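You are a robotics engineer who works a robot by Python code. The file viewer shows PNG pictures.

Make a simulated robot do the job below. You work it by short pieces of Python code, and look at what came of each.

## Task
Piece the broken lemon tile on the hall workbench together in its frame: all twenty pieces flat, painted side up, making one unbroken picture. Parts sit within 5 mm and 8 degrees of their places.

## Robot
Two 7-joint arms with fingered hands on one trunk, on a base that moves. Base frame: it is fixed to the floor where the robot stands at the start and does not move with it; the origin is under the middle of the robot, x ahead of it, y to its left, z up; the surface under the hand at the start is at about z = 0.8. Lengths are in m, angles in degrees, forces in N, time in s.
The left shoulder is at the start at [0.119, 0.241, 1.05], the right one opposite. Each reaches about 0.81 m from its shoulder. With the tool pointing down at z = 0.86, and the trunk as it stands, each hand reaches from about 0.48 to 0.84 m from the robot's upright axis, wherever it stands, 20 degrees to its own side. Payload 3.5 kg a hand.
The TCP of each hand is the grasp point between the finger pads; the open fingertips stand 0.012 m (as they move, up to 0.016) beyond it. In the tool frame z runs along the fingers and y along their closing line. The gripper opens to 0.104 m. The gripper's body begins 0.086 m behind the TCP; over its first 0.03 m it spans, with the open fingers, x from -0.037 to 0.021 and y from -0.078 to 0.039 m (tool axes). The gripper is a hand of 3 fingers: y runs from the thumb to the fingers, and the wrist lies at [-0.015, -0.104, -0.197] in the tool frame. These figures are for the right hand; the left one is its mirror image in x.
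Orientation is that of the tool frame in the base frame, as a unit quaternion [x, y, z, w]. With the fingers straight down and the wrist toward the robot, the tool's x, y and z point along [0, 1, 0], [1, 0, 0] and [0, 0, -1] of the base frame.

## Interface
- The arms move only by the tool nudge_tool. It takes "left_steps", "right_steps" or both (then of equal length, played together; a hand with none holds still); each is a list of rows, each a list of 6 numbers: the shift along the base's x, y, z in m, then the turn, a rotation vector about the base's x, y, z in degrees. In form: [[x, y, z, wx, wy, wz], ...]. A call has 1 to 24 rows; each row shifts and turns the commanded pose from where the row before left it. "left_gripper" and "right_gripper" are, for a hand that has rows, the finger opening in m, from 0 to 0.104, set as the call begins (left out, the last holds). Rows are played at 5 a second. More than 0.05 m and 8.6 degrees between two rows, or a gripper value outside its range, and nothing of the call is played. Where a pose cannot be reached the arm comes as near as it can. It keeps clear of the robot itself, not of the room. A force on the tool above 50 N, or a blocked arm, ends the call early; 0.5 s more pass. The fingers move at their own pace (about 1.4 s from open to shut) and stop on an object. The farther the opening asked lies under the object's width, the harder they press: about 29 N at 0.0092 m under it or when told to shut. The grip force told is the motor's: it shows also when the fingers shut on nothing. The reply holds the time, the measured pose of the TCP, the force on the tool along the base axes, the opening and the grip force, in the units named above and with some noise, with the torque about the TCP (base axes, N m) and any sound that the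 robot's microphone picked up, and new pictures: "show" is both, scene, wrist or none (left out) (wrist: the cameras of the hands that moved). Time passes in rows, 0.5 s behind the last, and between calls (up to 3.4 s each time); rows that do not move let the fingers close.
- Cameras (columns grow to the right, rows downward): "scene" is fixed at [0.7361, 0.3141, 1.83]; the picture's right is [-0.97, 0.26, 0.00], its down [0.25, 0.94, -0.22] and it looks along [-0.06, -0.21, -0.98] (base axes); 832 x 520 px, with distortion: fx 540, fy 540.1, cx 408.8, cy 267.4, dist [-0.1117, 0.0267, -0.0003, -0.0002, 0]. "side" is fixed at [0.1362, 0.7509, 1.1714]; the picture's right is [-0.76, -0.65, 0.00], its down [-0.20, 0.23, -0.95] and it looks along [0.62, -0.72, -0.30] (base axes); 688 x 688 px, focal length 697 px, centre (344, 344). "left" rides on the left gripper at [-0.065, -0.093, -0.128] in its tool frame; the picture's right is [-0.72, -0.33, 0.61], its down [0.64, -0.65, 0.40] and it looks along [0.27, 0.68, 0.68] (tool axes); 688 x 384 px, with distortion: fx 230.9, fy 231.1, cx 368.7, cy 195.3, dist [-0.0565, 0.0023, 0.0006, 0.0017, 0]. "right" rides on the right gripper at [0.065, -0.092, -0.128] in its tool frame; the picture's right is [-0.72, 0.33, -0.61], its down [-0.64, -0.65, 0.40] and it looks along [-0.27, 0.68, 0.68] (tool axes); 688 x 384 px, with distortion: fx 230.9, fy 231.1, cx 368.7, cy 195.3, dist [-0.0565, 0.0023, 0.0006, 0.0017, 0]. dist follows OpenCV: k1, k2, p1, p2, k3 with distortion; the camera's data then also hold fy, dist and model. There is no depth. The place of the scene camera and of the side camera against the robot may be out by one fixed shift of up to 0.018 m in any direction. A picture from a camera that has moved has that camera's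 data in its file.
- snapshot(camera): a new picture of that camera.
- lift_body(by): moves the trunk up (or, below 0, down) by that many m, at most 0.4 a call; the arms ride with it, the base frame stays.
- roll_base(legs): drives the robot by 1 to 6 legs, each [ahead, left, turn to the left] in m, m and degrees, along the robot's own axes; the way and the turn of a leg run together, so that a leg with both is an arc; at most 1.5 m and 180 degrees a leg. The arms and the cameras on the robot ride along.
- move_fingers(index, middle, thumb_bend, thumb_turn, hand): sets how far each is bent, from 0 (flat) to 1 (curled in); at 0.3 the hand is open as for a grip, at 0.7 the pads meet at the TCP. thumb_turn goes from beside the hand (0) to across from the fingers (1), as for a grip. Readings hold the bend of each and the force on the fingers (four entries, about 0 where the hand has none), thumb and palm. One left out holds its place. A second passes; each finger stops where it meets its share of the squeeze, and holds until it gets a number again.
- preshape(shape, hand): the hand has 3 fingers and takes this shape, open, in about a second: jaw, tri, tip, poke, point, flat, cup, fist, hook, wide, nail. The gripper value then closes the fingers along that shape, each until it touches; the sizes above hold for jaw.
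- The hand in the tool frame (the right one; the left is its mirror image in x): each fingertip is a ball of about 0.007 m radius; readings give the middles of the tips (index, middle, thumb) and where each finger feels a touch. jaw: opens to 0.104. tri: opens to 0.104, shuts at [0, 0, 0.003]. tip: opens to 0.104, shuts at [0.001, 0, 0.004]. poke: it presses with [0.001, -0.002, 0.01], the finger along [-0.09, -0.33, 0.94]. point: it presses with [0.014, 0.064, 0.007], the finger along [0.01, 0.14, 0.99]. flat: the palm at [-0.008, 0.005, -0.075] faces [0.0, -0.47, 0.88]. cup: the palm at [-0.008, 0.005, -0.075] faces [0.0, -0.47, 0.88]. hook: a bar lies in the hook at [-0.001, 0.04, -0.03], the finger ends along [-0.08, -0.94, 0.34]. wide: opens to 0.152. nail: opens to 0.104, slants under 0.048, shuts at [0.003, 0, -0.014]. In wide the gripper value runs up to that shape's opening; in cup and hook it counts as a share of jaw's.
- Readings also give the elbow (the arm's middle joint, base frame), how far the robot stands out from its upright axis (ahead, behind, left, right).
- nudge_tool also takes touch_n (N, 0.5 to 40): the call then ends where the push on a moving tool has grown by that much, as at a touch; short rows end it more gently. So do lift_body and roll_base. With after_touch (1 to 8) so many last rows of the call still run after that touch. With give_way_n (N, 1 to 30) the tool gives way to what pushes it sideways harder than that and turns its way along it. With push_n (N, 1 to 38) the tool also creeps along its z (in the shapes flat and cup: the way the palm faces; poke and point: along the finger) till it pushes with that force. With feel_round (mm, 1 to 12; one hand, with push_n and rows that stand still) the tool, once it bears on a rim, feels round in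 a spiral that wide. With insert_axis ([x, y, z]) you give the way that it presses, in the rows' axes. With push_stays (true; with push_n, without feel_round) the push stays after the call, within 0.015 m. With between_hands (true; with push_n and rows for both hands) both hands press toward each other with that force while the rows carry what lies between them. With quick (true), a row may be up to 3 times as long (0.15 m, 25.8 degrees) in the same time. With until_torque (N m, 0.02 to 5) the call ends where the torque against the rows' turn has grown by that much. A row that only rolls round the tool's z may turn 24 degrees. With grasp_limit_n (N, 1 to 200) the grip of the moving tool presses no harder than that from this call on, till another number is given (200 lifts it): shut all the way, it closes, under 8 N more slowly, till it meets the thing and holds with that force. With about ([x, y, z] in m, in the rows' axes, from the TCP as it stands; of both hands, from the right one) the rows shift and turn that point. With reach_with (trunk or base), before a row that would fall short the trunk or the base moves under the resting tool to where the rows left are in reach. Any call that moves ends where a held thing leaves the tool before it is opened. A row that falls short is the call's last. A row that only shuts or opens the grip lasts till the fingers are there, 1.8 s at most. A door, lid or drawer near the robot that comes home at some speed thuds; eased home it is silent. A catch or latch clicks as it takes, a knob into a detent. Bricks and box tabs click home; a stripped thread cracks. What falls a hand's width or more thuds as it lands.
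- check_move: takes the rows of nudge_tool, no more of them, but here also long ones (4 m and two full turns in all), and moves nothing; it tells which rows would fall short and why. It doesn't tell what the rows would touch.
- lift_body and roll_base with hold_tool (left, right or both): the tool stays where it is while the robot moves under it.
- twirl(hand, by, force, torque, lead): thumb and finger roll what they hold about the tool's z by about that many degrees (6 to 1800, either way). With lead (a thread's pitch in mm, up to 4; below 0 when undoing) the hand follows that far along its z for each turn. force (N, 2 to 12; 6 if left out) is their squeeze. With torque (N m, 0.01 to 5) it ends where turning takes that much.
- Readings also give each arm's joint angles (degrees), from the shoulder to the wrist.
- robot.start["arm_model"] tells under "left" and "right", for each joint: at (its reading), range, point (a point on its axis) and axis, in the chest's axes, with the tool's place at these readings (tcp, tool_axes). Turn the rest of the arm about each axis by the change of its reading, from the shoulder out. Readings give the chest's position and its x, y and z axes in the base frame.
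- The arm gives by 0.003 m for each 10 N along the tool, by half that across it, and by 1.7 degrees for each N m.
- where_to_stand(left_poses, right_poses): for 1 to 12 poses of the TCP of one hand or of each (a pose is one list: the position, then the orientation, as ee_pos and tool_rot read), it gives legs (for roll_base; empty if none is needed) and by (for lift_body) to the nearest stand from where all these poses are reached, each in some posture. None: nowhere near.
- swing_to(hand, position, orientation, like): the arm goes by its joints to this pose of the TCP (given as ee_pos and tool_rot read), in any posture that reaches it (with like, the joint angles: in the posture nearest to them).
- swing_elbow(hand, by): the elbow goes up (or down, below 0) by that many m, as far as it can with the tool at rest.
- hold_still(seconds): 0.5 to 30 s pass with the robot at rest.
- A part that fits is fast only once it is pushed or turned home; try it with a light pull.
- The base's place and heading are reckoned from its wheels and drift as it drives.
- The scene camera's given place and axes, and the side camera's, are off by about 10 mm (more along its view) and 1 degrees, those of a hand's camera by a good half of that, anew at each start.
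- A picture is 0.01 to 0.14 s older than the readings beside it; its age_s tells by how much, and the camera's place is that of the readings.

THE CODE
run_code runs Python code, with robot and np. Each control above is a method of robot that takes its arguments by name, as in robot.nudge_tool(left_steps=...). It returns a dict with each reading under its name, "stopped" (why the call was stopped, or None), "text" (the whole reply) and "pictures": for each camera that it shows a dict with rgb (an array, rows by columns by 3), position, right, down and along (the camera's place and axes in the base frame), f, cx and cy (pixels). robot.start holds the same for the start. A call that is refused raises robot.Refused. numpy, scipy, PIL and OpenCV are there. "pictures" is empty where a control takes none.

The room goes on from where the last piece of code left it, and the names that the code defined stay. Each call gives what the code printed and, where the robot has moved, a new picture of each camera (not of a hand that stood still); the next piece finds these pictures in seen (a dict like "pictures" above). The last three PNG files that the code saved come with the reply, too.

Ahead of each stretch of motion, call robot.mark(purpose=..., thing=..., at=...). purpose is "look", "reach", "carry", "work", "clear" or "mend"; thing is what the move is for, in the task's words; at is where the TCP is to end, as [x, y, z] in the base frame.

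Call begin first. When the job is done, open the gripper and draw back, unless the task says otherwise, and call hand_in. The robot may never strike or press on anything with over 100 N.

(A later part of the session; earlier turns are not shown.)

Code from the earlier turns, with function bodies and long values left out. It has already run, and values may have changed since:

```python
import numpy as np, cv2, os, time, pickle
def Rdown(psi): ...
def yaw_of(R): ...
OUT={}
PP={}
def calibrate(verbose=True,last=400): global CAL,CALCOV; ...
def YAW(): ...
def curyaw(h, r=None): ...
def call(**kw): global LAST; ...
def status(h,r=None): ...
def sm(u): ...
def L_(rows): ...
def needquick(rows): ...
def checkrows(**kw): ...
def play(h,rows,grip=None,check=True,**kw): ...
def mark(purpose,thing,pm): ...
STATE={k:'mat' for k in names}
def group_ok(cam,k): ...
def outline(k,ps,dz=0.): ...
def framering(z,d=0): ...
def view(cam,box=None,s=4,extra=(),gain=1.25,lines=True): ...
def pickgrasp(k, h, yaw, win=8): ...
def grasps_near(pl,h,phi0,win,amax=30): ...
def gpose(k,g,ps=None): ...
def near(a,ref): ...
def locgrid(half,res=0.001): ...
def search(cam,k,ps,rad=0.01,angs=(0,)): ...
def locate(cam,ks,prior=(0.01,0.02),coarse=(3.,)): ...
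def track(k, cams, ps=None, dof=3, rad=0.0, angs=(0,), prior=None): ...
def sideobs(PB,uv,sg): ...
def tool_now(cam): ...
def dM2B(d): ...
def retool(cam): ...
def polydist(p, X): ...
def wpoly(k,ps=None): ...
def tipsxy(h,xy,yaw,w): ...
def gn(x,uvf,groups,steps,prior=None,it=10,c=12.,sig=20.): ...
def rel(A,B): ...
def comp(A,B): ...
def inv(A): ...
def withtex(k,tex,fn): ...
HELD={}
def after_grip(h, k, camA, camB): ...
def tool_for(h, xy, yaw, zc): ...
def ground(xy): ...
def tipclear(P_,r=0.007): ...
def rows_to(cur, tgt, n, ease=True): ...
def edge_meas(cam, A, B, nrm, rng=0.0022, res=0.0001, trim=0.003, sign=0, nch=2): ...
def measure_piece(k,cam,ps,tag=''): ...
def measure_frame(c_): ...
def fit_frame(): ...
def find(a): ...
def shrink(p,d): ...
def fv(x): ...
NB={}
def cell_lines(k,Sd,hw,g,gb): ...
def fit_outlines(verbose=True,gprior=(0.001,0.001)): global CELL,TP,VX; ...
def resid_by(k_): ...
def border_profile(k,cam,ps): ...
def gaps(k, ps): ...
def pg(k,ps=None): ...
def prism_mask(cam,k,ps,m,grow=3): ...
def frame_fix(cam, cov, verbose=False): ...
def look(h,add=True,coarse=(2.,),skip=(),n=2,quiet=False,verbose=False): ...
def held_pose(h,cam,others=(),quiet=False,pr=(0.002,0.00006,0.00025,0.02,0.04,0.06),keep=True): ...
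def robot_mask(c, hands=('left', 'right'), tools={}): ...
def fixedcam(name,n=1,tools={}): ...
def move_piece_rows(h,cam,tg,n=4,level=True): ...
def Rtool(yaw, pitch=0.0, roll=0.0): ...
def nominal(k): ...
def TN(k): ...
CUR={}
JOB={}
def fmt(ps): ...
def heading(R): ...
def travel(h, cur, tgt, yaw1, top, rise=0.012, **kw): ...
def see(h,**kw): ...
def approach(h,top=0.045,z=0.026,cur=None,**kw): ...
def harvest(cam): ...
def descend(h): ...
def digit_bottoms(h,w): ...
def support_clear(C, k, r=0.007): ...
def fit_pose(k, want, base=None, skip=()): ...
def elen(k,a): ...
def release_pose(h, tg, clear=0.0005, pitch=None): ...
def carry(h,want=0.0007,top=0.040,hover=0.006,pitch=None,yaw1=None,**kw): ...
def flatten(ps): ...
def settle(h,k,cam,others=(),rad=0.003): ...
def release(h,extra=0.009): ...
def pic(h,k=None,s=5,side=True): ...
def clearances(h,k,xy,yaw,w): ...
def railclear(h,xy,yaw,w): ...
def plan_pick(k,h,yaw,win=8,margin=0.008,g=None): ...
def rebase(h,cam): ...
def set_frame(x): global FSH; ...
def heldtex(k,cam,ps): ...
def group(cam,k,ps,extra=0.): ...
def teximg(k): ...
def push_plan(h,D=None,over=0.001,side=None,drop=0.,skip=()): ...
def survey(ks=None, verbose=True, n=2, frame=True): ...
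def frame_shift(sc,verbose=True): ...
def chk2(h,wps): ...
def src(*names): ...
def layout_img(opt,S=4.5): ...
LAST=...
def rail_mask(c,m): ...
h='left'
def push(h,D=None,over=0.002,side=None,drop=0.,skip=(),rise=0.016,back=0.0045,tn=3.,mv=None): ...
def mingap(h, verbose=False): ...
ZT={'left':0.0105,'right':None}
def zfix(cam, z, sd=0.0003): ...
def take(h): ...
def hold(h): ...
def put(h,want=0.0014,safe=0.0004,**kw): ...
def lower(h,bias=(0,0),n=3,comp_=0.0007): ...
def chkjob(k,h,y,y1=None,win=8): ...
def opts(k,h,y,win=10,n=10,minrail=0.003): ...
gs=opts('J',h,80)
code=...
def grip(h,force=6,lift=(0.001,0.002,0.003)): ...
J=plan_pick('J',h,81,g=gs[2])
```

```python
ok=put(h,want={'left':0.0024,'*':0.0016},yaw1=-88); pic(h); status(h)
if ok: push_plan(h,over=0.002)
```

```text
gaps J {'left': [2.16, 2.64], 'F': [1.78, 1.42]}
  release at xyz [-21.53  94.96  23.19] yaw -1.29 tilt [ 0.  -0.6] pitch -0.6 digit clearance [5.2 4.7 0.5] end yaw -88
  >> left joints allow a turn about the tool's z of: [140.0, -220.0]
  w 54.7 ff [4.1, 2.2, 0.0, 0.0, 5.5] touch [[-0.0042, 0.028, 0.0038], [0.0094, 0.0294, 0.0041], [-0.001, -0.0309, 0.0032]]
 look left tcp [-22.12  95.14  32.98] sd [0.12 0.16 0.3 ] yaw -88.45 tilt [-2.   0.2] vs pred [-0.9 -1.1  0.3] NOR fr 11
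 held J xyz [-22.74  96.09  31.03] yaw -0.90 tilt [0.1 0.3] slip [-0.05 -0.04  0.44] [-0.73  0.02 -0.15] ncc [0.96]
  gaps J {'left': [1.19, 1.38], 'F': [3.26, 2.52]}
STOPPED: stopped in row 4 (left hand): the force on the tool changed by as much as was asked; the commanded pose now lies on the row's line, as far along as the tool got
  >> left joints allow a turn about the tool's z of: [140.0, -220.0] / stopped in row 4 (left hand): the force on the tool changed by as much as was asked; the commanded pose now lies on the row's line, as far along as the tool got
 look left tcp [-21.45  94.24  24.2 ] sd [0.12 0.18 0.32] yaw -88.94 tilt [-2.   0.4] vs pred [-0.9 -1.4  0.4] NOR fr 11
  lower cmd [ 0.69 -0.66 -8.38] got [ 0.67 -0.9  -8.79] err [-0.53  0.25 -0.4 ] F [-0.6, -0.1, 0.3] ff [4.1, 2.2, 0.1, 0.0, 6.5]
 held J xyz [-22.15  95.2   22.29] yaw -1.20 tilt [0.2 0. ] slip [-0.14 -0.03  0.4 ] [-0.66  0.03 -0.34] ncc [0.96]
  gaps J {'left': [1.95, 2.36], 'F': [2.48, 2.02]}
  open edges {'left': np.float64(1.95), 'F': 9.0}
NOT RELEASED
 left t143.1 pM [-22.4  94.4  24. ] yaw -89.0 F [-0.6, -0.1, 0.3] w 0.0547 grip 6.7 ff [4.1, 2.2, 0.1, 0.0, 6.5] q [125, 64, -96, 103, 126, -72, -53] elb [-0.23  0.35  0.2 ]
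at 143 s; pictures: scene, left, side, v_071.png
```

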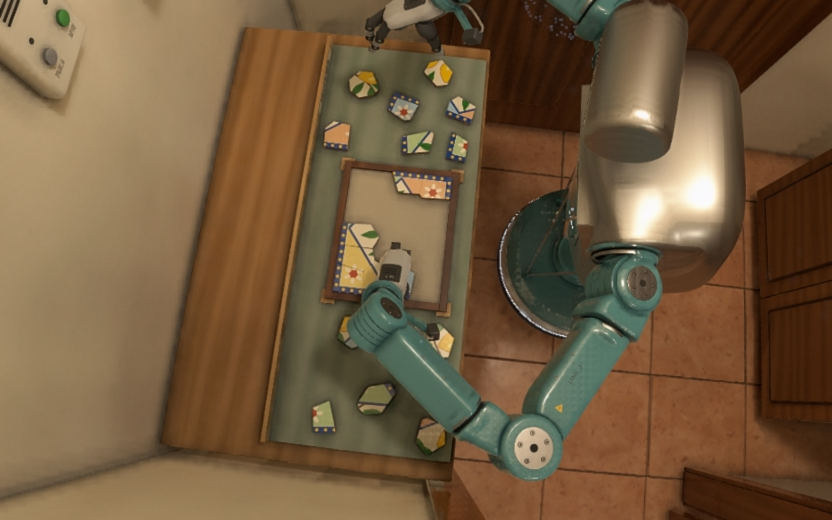

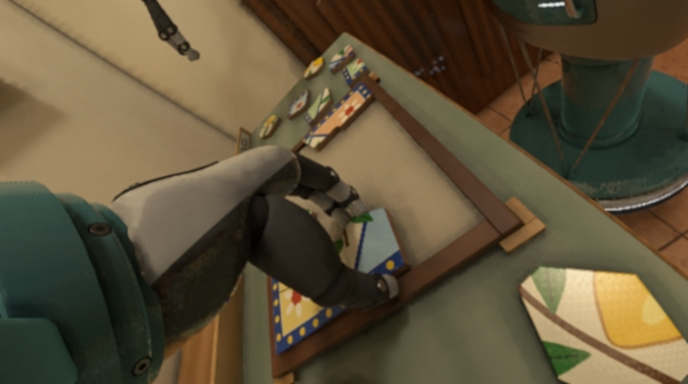

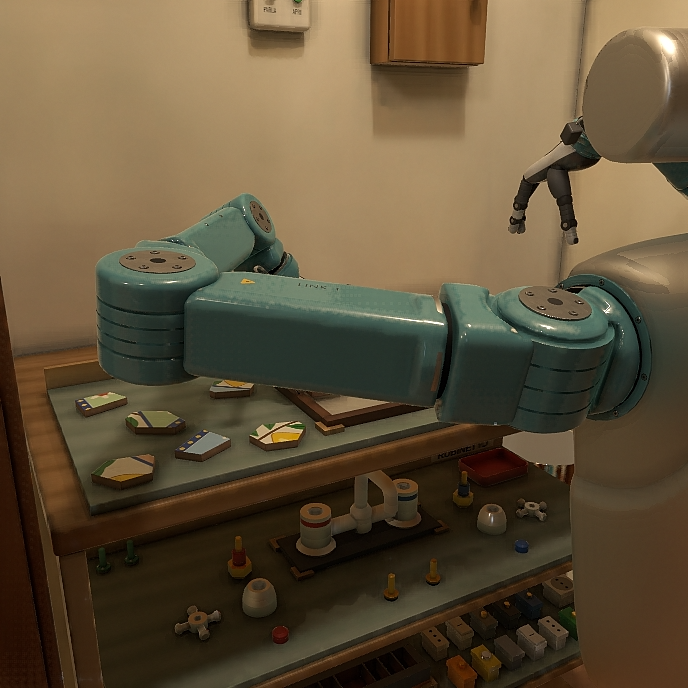

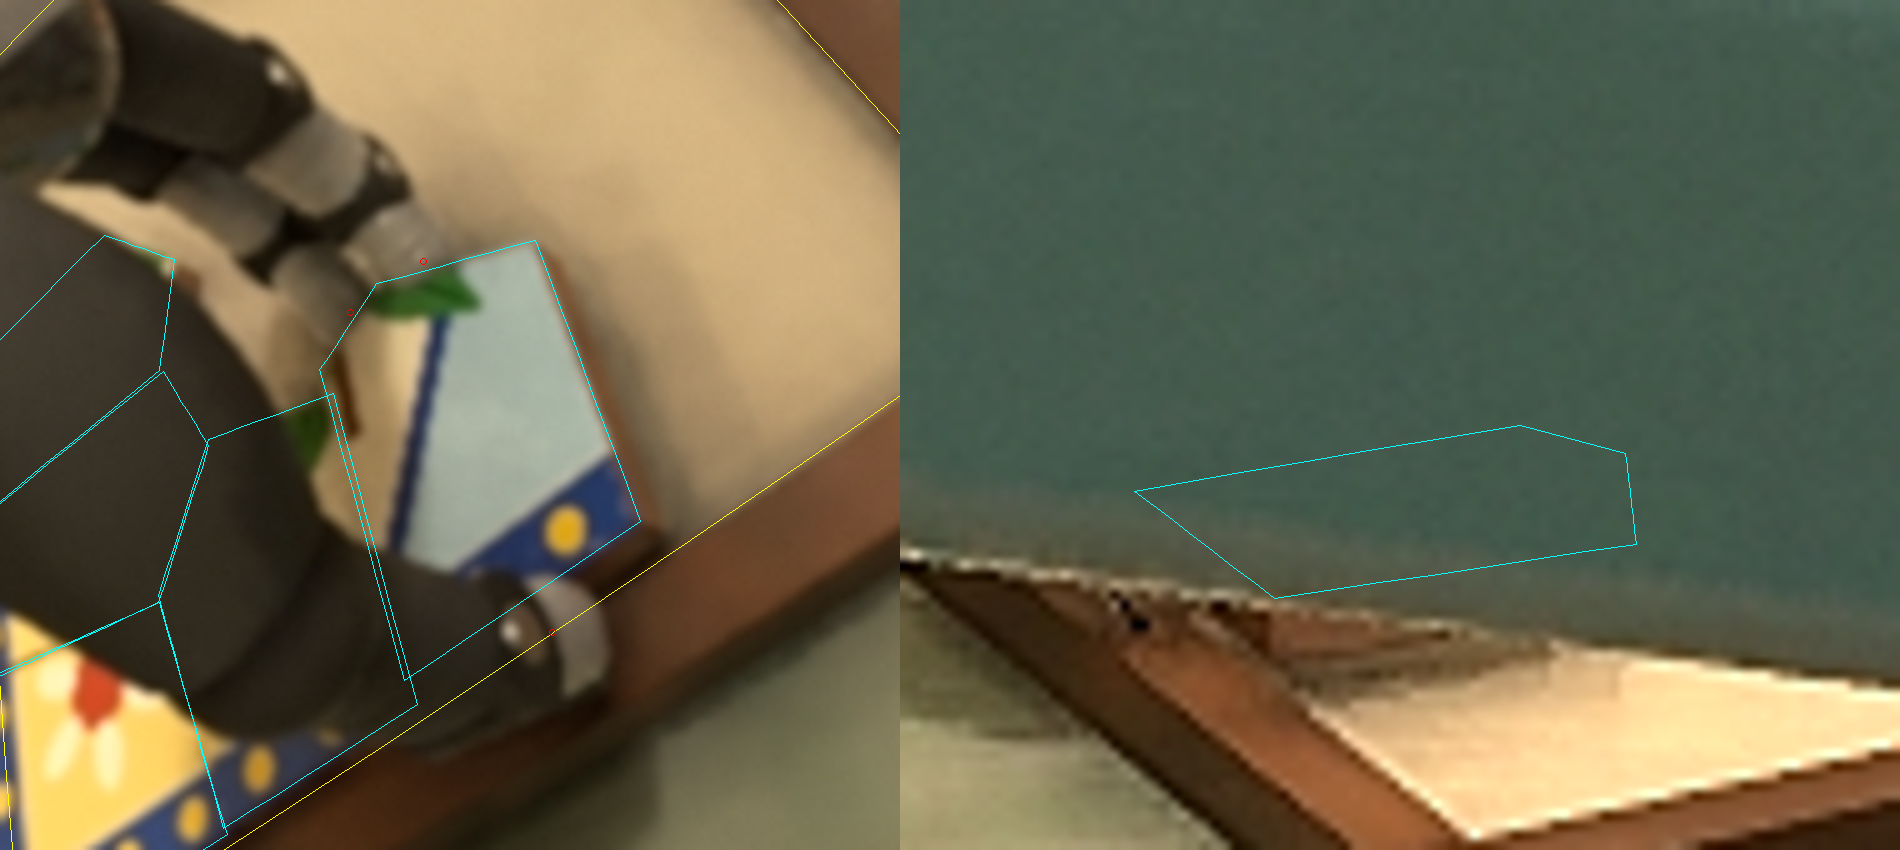

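```python
release(h); u,c,mv=push_plan(h,over=0.002); pic(h,side=False)
```

```text
>> left joints allow a turn about the tool's z of: [140.0, -220.0]
 look left tcp [-21.42  94.3   24.17] sd [0.12 0.19 0.32] yaw -88.93 tilt [-2.   0.4] vs pred [-0.9 -1.4  0.4] NOR fr 11
  lies J xyz [-21.71  95.28  17.1 ] yaw -0.64 tilt [0. 0.] ncc [0.88] | free xyz [-21.76  95.27  17.09] yaw -0.64 tilt [-0.4  0.4] [0.88]
  gaps J {'left': [2.07, 2.06], 'F': [2.33, 1.32]}
  drift [0.45 0.08 0.  ] ff [0.0, 0.1, 0.1, 0.0, 0.0]
  push with fingers gap to it [5.6 3.7] tip z [20.3 19.2 21.3] need [1.91 2.07] move [2.6 4.1]
at 144 s; pictures: scene, left, side, v_072.png
```

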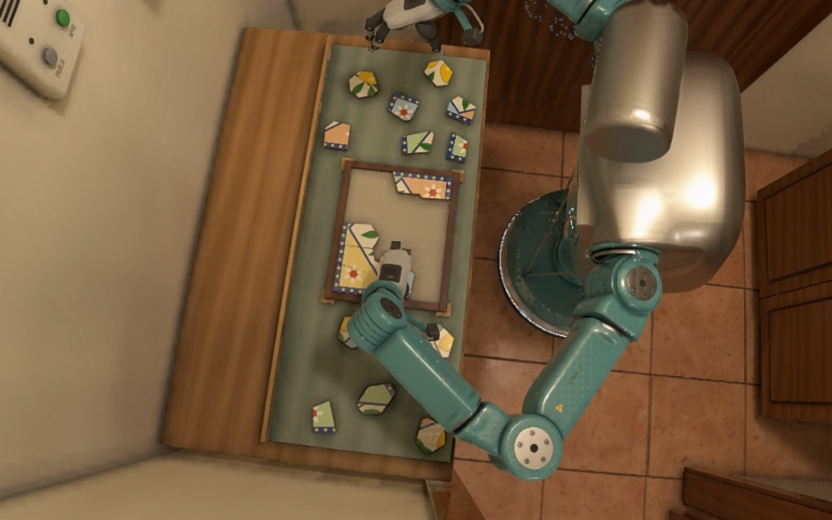

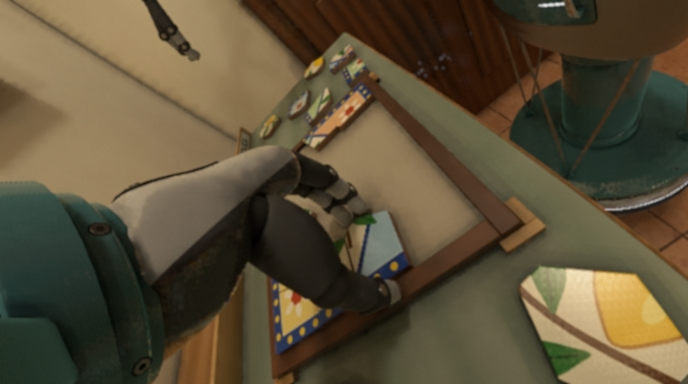

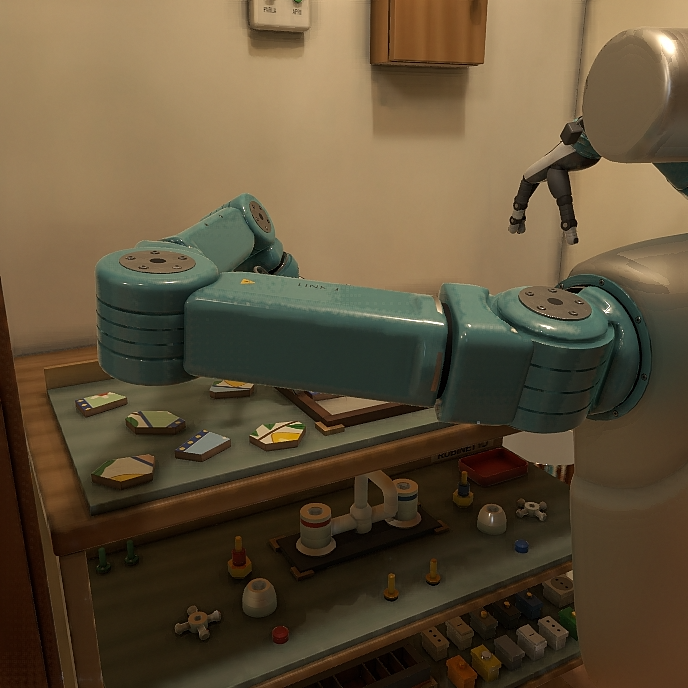

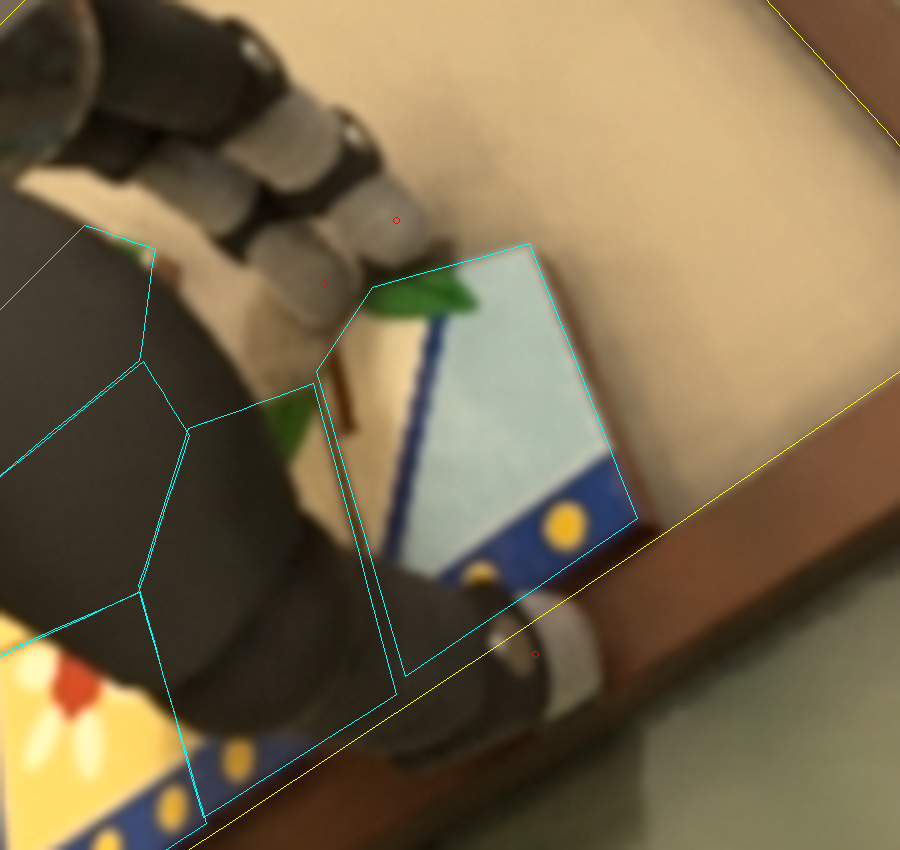

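```python
cam=push(h,over=0.002,tn=3.5,mv=(0.0046,0.0046),drop=-0.0004); STATE['J']='set'; status(h); pic(h,side=False)
calibrate(); see('left',add=False); see('right',add=False)
for a in [('H','right',174,91),('H','right',78),('E','right',87,177),('G','right',101),('G','right',6),('C','right',-106,84),('C','right',167,2),('C','right',74,-96),('D','right',-12,94),('D','right',66,172),('A','right',104),('A','right',80),('B','right',-74),('B','right',-20)]:
    try: chkjob(*a)
    except Exception as e: print(a,e)
```

```text
push with fingers gap to it [5.8 3.8] tip z [20.3 19.2 21.3] need [1.91 2.07] move [2.6 4.1]
  >> left joints allow a turn about the tool's z of: [130.0, -220.0]
 look left tcp [-16.44  99.27  41.8 ] sd [0.14 0.16 0.31] yaw -89.00 tilt [-1.9  0.6] vs pred [-0.3 -1.   0.7] NOR fr 11
  lies J xyz [-21.56  96.75  17.1 ] yaw 0.56 tilt [0. 0.] ncc [0.91] | free xyz [-21.55  96.75  17.11] yaw 0.54 tilt [0.2 0. ] [0.91]
  gaps J {'left': [1.04, 0.13], 'F': [2.89, 0.71]}
  ff [0.0, 0.0, 0.1, 0.1, 0.0]
 left t147.0 pM [-16.6  98.3  41.5] yaw -88.8 F [0.2, 0.9, 0.6] w 0.0646 grip 0.0 ff [0.0, 0.0, 0.1, 0.1, 0.0] q [126, 63, -95, 101, 127, -75, -52] elb [-0.23  0.35  0.2 ]
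left mount mm [ 2.9 -3.8 -8.8] sd [0.7 0.5 0.8] deg [-0.05  0.49  0.16]
right mount mm [  3.5  -2.1 -10.9] sd [0.8 0.6 0.9] deg [-0.51 -0.44 -0.26]
scale 0.9934(0.0006) z 0.8131(0.0012) xy [0.6752 0.0339] [0.2 0.2] yaw -21.08 rms 1.07 25
 look left tcp [-16.59  99.16  41.51] sd [0.12 0.13 0.22] yaw -89.31 tilt [-1.9  0.6] vs pred [ 0.4 -0.6  0.2] NJOR fr 11
 look right tcp [   9.53 -292.43  180.98] sd [0.19 0.13 0.16] yaw -0.20 tilt [0.2 0. ] vs pred [ 0.7 -0.3 -1.1] HDGOCRBAEIK fr 9
pick H right xy [-105.9 -195. ] yaw 174.0 w 36.2 sc 2 ang (1, 1, 1) e 1 mg 11 dy 0.4 clear own [3.6 3.2 4. ] others [43.2 26.4 14.1] rail 244
   -> 91 every row is in reach
pick H right xy [-105.9 -193.9] yaw 81.0 w 51.3 sc 22 ang (2, 2, 21) e 1 mg 7 dy 0.5 clear own [3.7 3.1 3.7] others [-5.4  4.2 15.2] rail 256
   -> -2 every row is in reach
pick E right xy [ 139.2 -194.1] yaw 87.0 w 56.4 sc 5 ang (1, 1, 5) e 1 mg 12 dy 0.3 clear own [3.6 3.2 4. ] others [ 5.6 22.6 48.8] rail 17
   -> 179 every row is in reach
pick G right xy [ -25.2 -196.1] yaw 101.0 w 40.9 sc 9 ang (0, 0, -9) e 1 mg 15 dy 0.1 clear own [3.5 3.3 4. ] others [12.   8.7 14.4] rail 189
   -> 94 every row is in reach
pick G right xy [ -22.8 -191.3] yaw 6.0 w 57.8 sc 17 ang (1, 1, 14) e 5 mg 7 dy 0.4 clear own [3.6 3.2 3.9] others [32.3 39.1 14.4] rail 139
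   -> -1 every row is in reach
pick C right xy [  15.2 -274.6] yaw -106.0 w 48.7 sc 14 ang (1, 1, 13) e 1 mg 15 dy 0.4 clear own [3.6 3.2 3.9] others [45.7 37.2 28.9] rail 144
   -> 89 every row is in reach
pick C right xy [  14.7 -276.4] yaw 159.0 w 54.2 sc 7 ang (1, 1, -6) e 1 mg 12 dy 0.2 clear own [3.5 3.3 4. ] others [37.2 24.3 15.8] rail 116
   -> -6 right hand would fall short: row 7, 8 (row 7: joint 2 at its end (1 is at the shoulder); short by 0.039 m and 15.0 degrees; no clear posture reaches the last pose from here; it does with the base 0.0 m ahead and 0.1 to the left; it does with the tool turned by
pick C right xy [  13.2 -274.5] yaw 66.0 w 48.7 sc 18 ang (-5, -5, -9) e 1 mg 11 dy -1.5 clear own [2.6 4.1 3.9] others [25.4 40.2 41.5] rail 124
   -> -99 right hand would fall short: row 6, 7 (row 6: joint 2, 6 at its end (1 is at the shoulder); short by 0.13 m and 57.0 degrees; no clear posture reaches the last pose from here; it does with the base 0.0 m ahead and 0.2 to the left; with reach_with the robot loo
pick D right xy [-104.3 -275.4] yaw -12.0 w 54.0 sc 6 ang (1, 1, -3) e 6 mg 6 dy 0.3 clear own [3.5 3.3 4. ] others [34.5 30.6 50.6] rail 223
   -> 93 right hand would fall short: row 3, 4 (row 3: joint 4 at its end (1 is at the shoulder); short by 0.035 m and 0.0 degrees; another posture of the arm reaches the last pose; with reach_with the robot looks for a place from which the rows are in reach)
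pick D right xy [-106.7 -281.8] yaw 73.0 w 45.1 sc 12 ang (2, 2, 11) e 1 mg 15 dy 0.5 clear own [3.7 3.1 3.9] others [ 8.1 11.6 42.5] rail 250
   -> 178 right hand would fall short: row 6, 7 (row 6: joint 2 at its end (1 is at the shoulder); short by 0.015 m and 6.0 degrees; no clear posture reaches the last pose from here; it does with the base 0.1 m ahead and 0.0 to the left; it does with the tool turned by 
pick A right xy [  98.9 -318.4] yaw 106.0 w 58.8 sc 20 ang (2, 2, 17) e 4 mg 6 dy 0.6 clear own [3.7 3.1 3.8] others [28.9 44.  84.3] rail 59
   -> 70 every row is in reach
pick A right xy [ 100.4 -317. ] yaw 82.0 w 59.1 sc 20 ang (26, -27, -7) e 2 mg 6 dy 0.4 clear own [3.2 2.8 4. ] others [45.4 44.7 72. ] rail 50
   -> 46 every row is in reach
pick B right xy [ -48.8 -360.9] yaw -72.0 w 57.9 sc 5 ang (1, 1, 1) e 3 mg 5 dy 0.4 clear own [3.6 3.2 4. ] others [98.2 96.1 21.7] rail 199
   -> 51 every row is in reach
pick B right xy [ -50. -361.] yaw -21.0 w 54.5 sc 12 ang (0, 0, -7) e 2 mg 4 dy 0.0 clear own [3.4 3.4 4. ] others [66.6 83.5 28. ] rail 170
   -> 102 every row is in reach
at 147 s; pictures: scene, left, side, v_073.png
```

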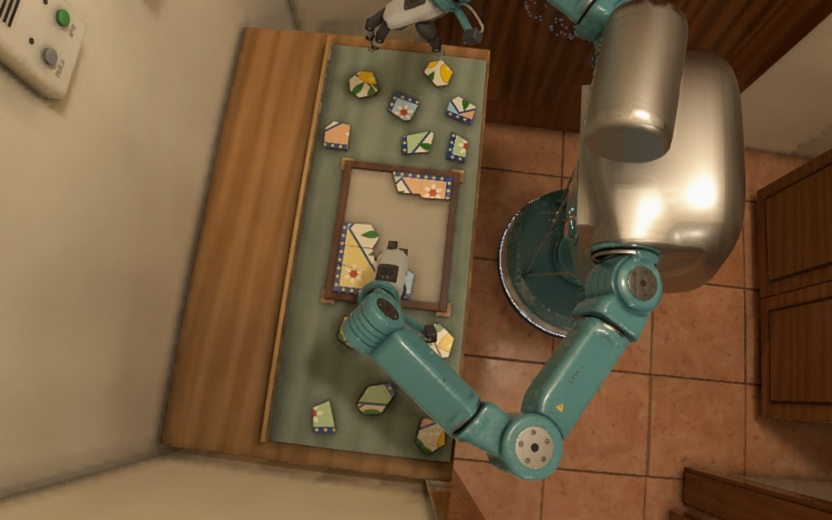

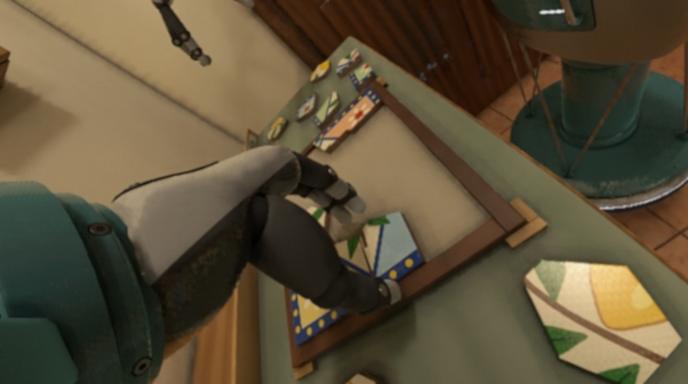

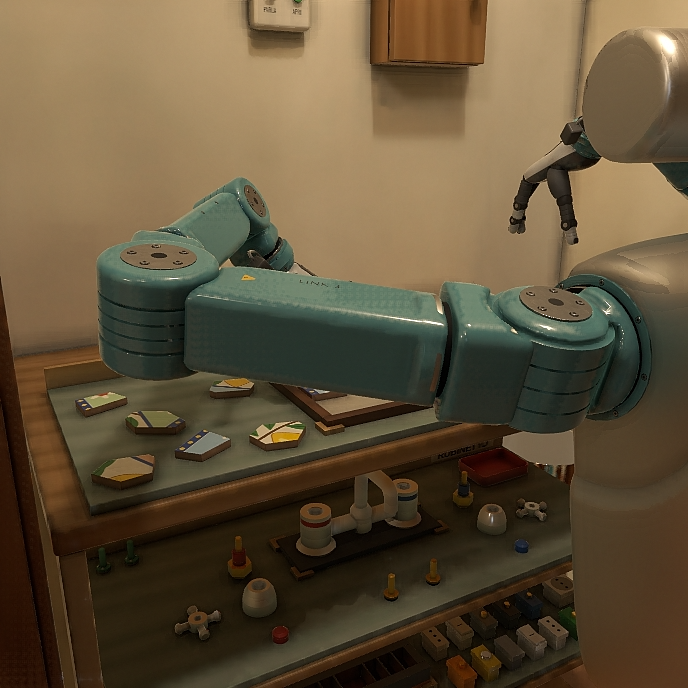

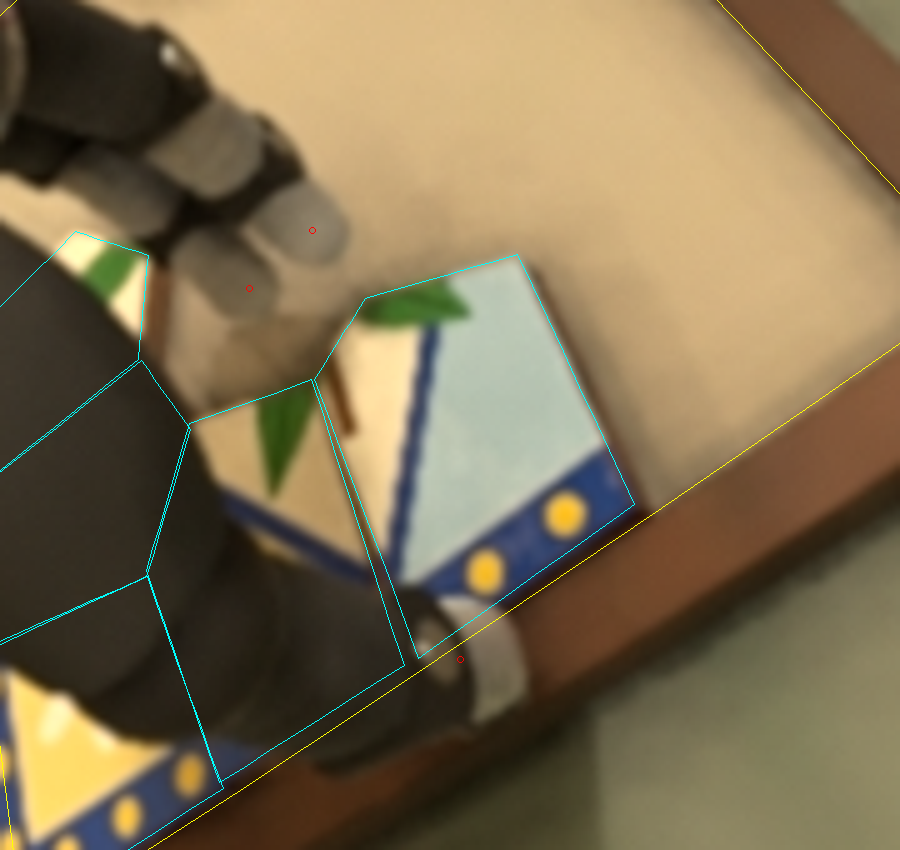

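```python
code='''
def poke(h,k,digit,at,u,dist,over=0.0028,lat=(0,0),zc=0.0195,yaw=None,top=None,tn=3.,purpose='work',rise=0.018,go=True):
    # push the edge point `at` of piece k by dist along u with one fingertip
    cur=CUR[h].tool; u=np.array(u,float); u/=np.linalg.norm(u); yaw=curyaw(h) if yaw is None else yaw; R=Rdown(np.radians(yaw)) if abs(yaw-curyaw(h))>0.01 else cur[0]
    tip=np.array(LAST[h+'_fingertips'][digit]); tip[2]=0.005; start=np.r_[np.array(at)-u*(0.0063+0.004),zc]; p=start-R@tip
    tips=np.array(LAST[h+'_fingertips']); tips[:,2]=0.005; mv=u*(0.004+dist+over)+np.array(lat)
    print('  poke: digit clearance start',[round(support_clear(p+R@t,None)*1e3,1) for t in tips],'end',[round(support_clear(p+R@t+np.r_[mv,0],k)*1e3,1) for t in tips])
    if not go: return
    rows=travel(h,cur,(R,p+[0,0,0.0]),yaw,top or max(cur[1][2],0.036),rise=0.008)
    mark(purpose,TN(k),p+np.r_[mv,0]); r=play(h,rows); cam=see(h,add=False,skip=(k,)); e=p-cam.tool[1]; print('  at start, off',(e*1e3).round(1),'ff',r[h+'_finger forces'][:5])
    Rw=lambda v,z=0.:np.r_[dM2B(np.r_[v,z]),0,0,0]; mv=mv+e[:2]
    rows=[Rw(mv*0.2,e[2]),Rw(mv*0.2)]+[Rw(mv*0.15)]*4+[Rw([0,0])]+[Rw(-u*0.003),Rw(-u*0.002),Rw([0,0],rise*0.3),Rw([0,0],rise*0.7)]
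    r=play(h,rows,check=False,touch_n=tn,after_touch=4)
    PP[k]=(PP[k][0],PP[k][1]+np.r_[u*dist*0.8,0]); st=STATE[k]; STATE[k]='loose'; cam=see(h,n=3,add=False)
    if group(cam,k,PP[k]): settle(h,k,cam)
    STATE[k]=st; return cam
'''
open('lib21.py','a').write(code); exec(code); ZT['left']=0.0103
pl=wpoly('J'); print((pl*1e3).round(1))
i=[i for i in range(len(pl)) if NB.get(('J',i))=='C'][0]; A_,B_=pl[i],pl[(i+1)%len(pl)]; t=(0.110-A_[1])/(B_[1]-A_[1]); at=A_+(B_-A_)*t; print(at)
poke('left','J',2,at,(1,0.1),0.0025,go=False); pg('C',fit_pose('C',0.001))
```

```text
[[-4.660e+01  7.650e+01]
 [-4.270e+01  1.255e+02]
 [ 1.000e-01  1.264e+02]
 [-6.000e-01  7.040e+01]
 [-1.680e+01  6.270e+01]]
[-0.04392784  0.11      ]
  poke: digit clearance start [np.float64(4.3), np.float64(3.8), np.float64(5.0)] end [np.float64(4.3), np.float64(3.8), np.float64(5.0)]
  gaps C {'bottom': [0.68, 0.4], 'left': [1.15, 0.77], 'J': [0.18, 0.89]}
at 147 s; pictures: none, as the robot has not moved
```

```python
cam=poke('left','J',2,at,(1,0.1),0.0025,lat=(0,0.0005),purpose='mend'); status('left'); pic('left','J',side=False); pg('C',fit_pose('C',0.001))
```

```text
poke: digit clearance start [np.float64(4.3), np.float64(3.8), np.float64(5.0)] end [np.float64(4.3), np.float64(3.8), np.float64(5.0)]
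  >> left joints allow a turn about the tool's z of: [150.0, -210.0]
 look left tcp [-53.99  68.97  24.2 ] sd [0.14 0.18 0.26] yaw -89.27 tilt [-1.9  0.7] vs pred [ 0.9 -1.5 -0.4] MO fr 9
  at start, off [ 0.4  0.6 -0.1] ff [0.0, 0.0, 0.1, 0.0, 0.0]
  >> left joints allow a turn about the tool's z of: [150.0, -210.0]
 look left tcp [-49.14  71.81  41.61] sd [0.14 0.18 0.24] yaw -89.39 tilt [-1.9  0.5] vs pred [-0.4 -1.   0.3] MORH fr 10
  lies J xyz [-17.68  98.48  17.1 ] yaw 1.45 tilt [0. 0.] ncc [0.46] | free xyz [-19.52  97.17  17.14] yaw -1.42 tilt [-0.5 -1.8] [0.67]
  gaps J {'left': [-0.36, -1.93], 'F': [-0.41, -3.46]}
 left t151.1 pM [-50.4  71.   42.9] yaw -89.3 F [-0.7, -0.3, 0.0] w 0.0645 grip 0.0 ff [0.1, 0.1, 0.0, 0.0, 0.0] q [128, 65, -95, 111, 126, -70, -45] elb [-0.24  0.36  0.2 ]
  gaps C {'bottom': [2.65, 2.12], 'left': [1.45, 0.73], 'J': [1.8, 2.99]}
at 151 s; pictures: scene, left, side, v_074.png
```

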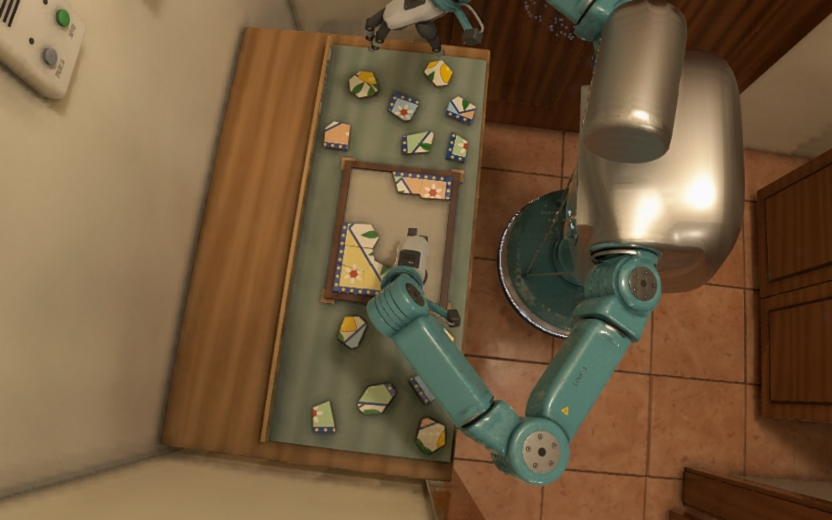

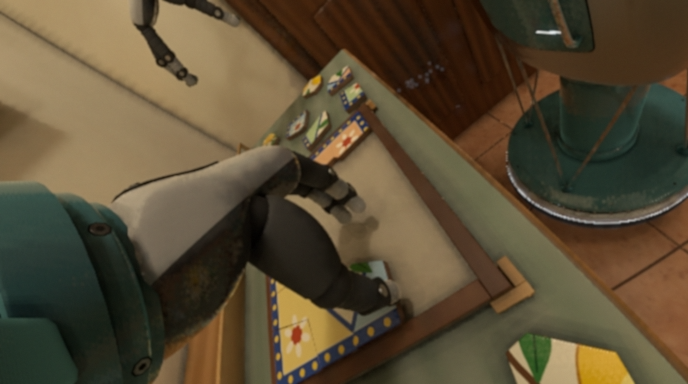

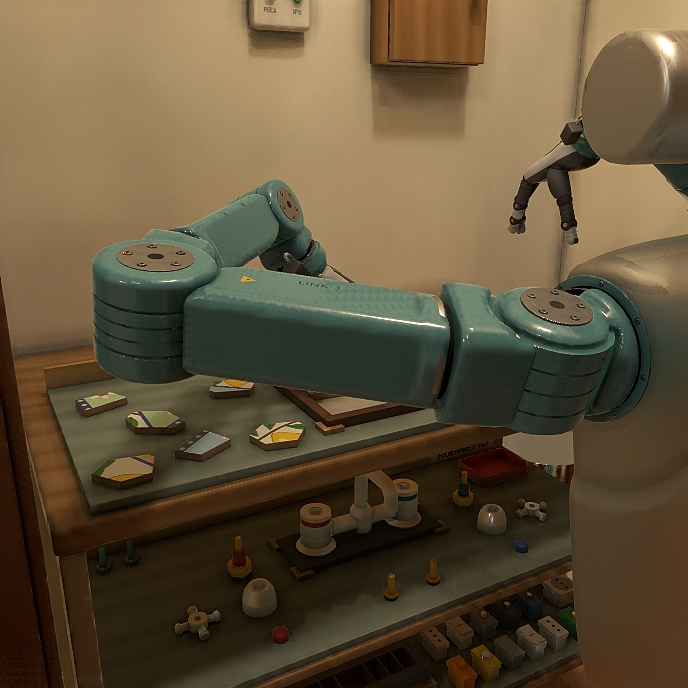

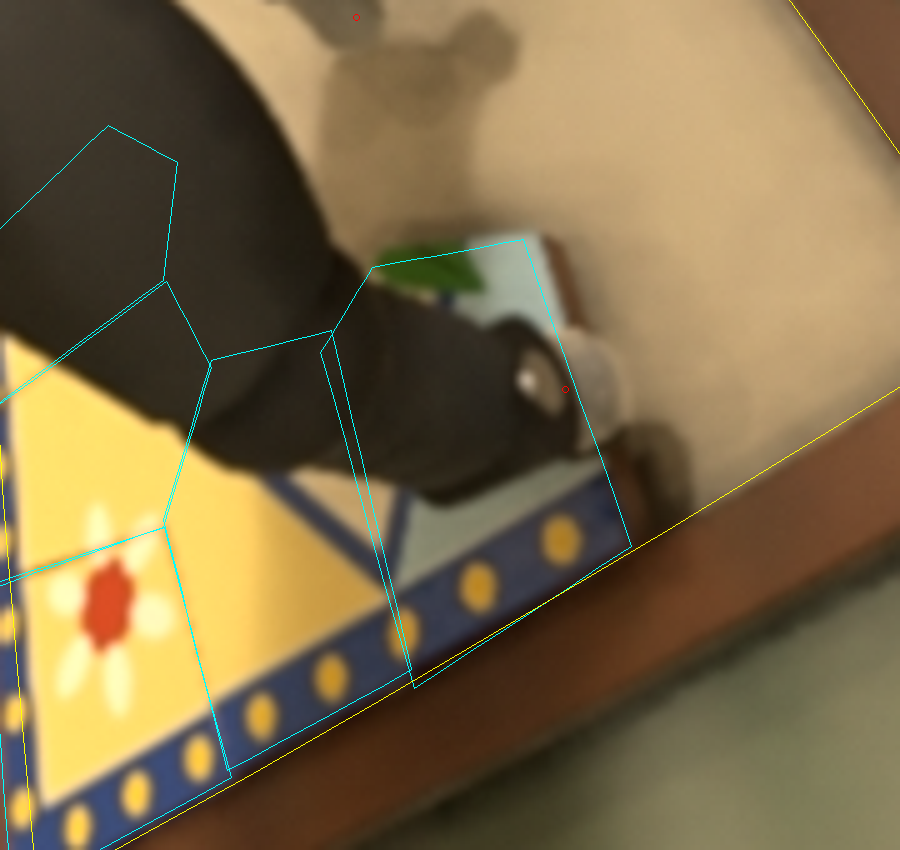

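```python
PP['J']=fit_pose('J',0.0); 
code='''
def both(goals,check=True):
    # goals: hand -> (xy,yaw,z,top,opening)
    def mk(n=None): return {h:travel(h,CUR[h].tool,(Rdown(np.radians(g[1])),np.r_[g[0],g[2]]),g[1],g[3],**({'n':n} if n else {})) for h,g in goals.items()}
    n=max(len(r) for r in mk().values()); R_=mk(n); a={h+'_steps':r for h,r in R_.items()}
    ok,t=checkrows(**a); print(' rows',n,t[:300])
    if not ok or not check: return None
    a={k:L_(v) for k,v in a.items()}
    if any(needquick(r) for r in R_.values()): a['quick']=True
    for h,g in goals.items():
        if g[4] is not None: a[h+'_gripper']=float(g[4])
    return call(**a)
'''
open('lib21.py','a').write(code); exec(code)
JS=plan_pick('S','left',99); JE=plan_pick('E','right',87)
mark('reach',TN('E'),np.r_[JE['xy'],0.011])
r=both({'left':(JS['xy'],JS['yaw'],0.05,0.06,JS['w']),'right':(JE['xy'],JE['yaw'],0.031,0.0,JE['w'])})
if r:
    see('left'); h='right'; cam=see(h,coarse=(4.,2.)); status('left'); status(h); calibrate(); see('left',add=False); see(h,add=False)
    sc=survey(frame=False); pg('J'); pg('F'); pg('I'); pic(h,side=True)
```

```text
pick S left xy [ 89.  360.1] yaw 99.0 w 51.6 sc 21 ang (-2, -2, -20) e -1 mg 11 dy 0.6 clear own [3.7 3.1 3.7] others [81.7 68.6 59.7] rail 76
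pick E right xy [ 139.2 -194.1] yaw 87.0 w 56.4 sc 5 ang (1, 1, 5) e 1 mg 12 dy 0.3 clear own [3.6 3.2 4. ] others [ 5.6 22.6 48.8] rail 17
 rows 21 every row is in reach
  >> left joints allow a turn about the tool's z of: [160.0, -40.0] / right joints allow a turn about the tool's z of: [160.0, -10.0]
 look left tcp [ 88.69 357.78  49.13] sd [0.25 0.19 0.34] yaw 98.92 tilt [-0.2 -0.1] vs pred [-0.4  0.8 -0. ] SQT fr 0
 look right tcp [ 139.28 -196.59   31.35] sd [0.12 0.12 0.21] yaw 86.94 tilt [ 0.  -0.2] vs pred [ 1.2 -2.3 -0.1] EGRHOIKFJ fr 8
 left t155.8 pM [ 87.2 356.6  50.3] yaw 98.9 F [0.0, -0.6, -0.7] w 0.0600 grip 0.1 ff [0.1, 0.1, 0.0, 0.1, 0.0] q [129, 50, -104, 69, 66, -108, 109] elb [-0.19  0.31  0.23]
 right t155.8 pM [ 138.5 -195.5   31.8] yaw 87.0 F [-0.1, 0.7, 0.2] w 0.0646 grip 0.0 ff [0.0, 0.1, 0.0, 0.1, 0.0] q [105, 10, -58, 49, 93, -85, -50] elb [-0.09 -0.42  0.15]
left mount mm [ 2.9 -3.7 -8.8] sd [0.7 0.5 0.8] deg [-0.01  0.52  0.21]
right mount mm [  3.1  -1.4 -11.4] sd [0.8 0.6 0.9] deg [-0.57 -0.39 -0.2 ]
scale 0.9932(0.0006) z 0.8131(0.0012) xy [0.675 0.034] [0.1 0.1] yaw -21.15 rms 1.1 27
 look left tcp [ 88.63 357.8   49.12] sd [0.25 0.19 0.34] yaw 98.99 tilt [-0.2 -0.1] vs pred [-0.3  0.7 -0. ] SQT fr 0
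 look right tcp [ 139.14 -195.56   31.46] sd [0.12 0.12 0.21] yaw 87.03 tilt [ 0.  -0.2] vs pred [ 0.6 -1.3  0. ] EGRHOIKFJ fr 8
 survey F(0.03 0.07 -0.00|0.97) I(-0.04 -0.03 0.09|0.97) J(0.19 -0.46 -0.74|0.96) K(-0.00 0.04 0.02|0.96) M(0.03 0.01 0.03|0.98) O(-0.03 0.01 -0.02|0.97) R(0.00 -0.01 0.04|0.97)
  gaps J {'left': [-0.04, 0.99], 'F': [-0.39, -0.03]}
  gaps F {'left': [0.43, 1.16], 'M': [-0.31, 0.34], 'K': [-0.64, -0.67], 'J': [-0.04, -0.39]}
  gaps I {'K': [0.98, 0.34], 'top': [-0.15, 0.2]}
at 156 s; pictures: scene, right, left, side, v_075.png
```

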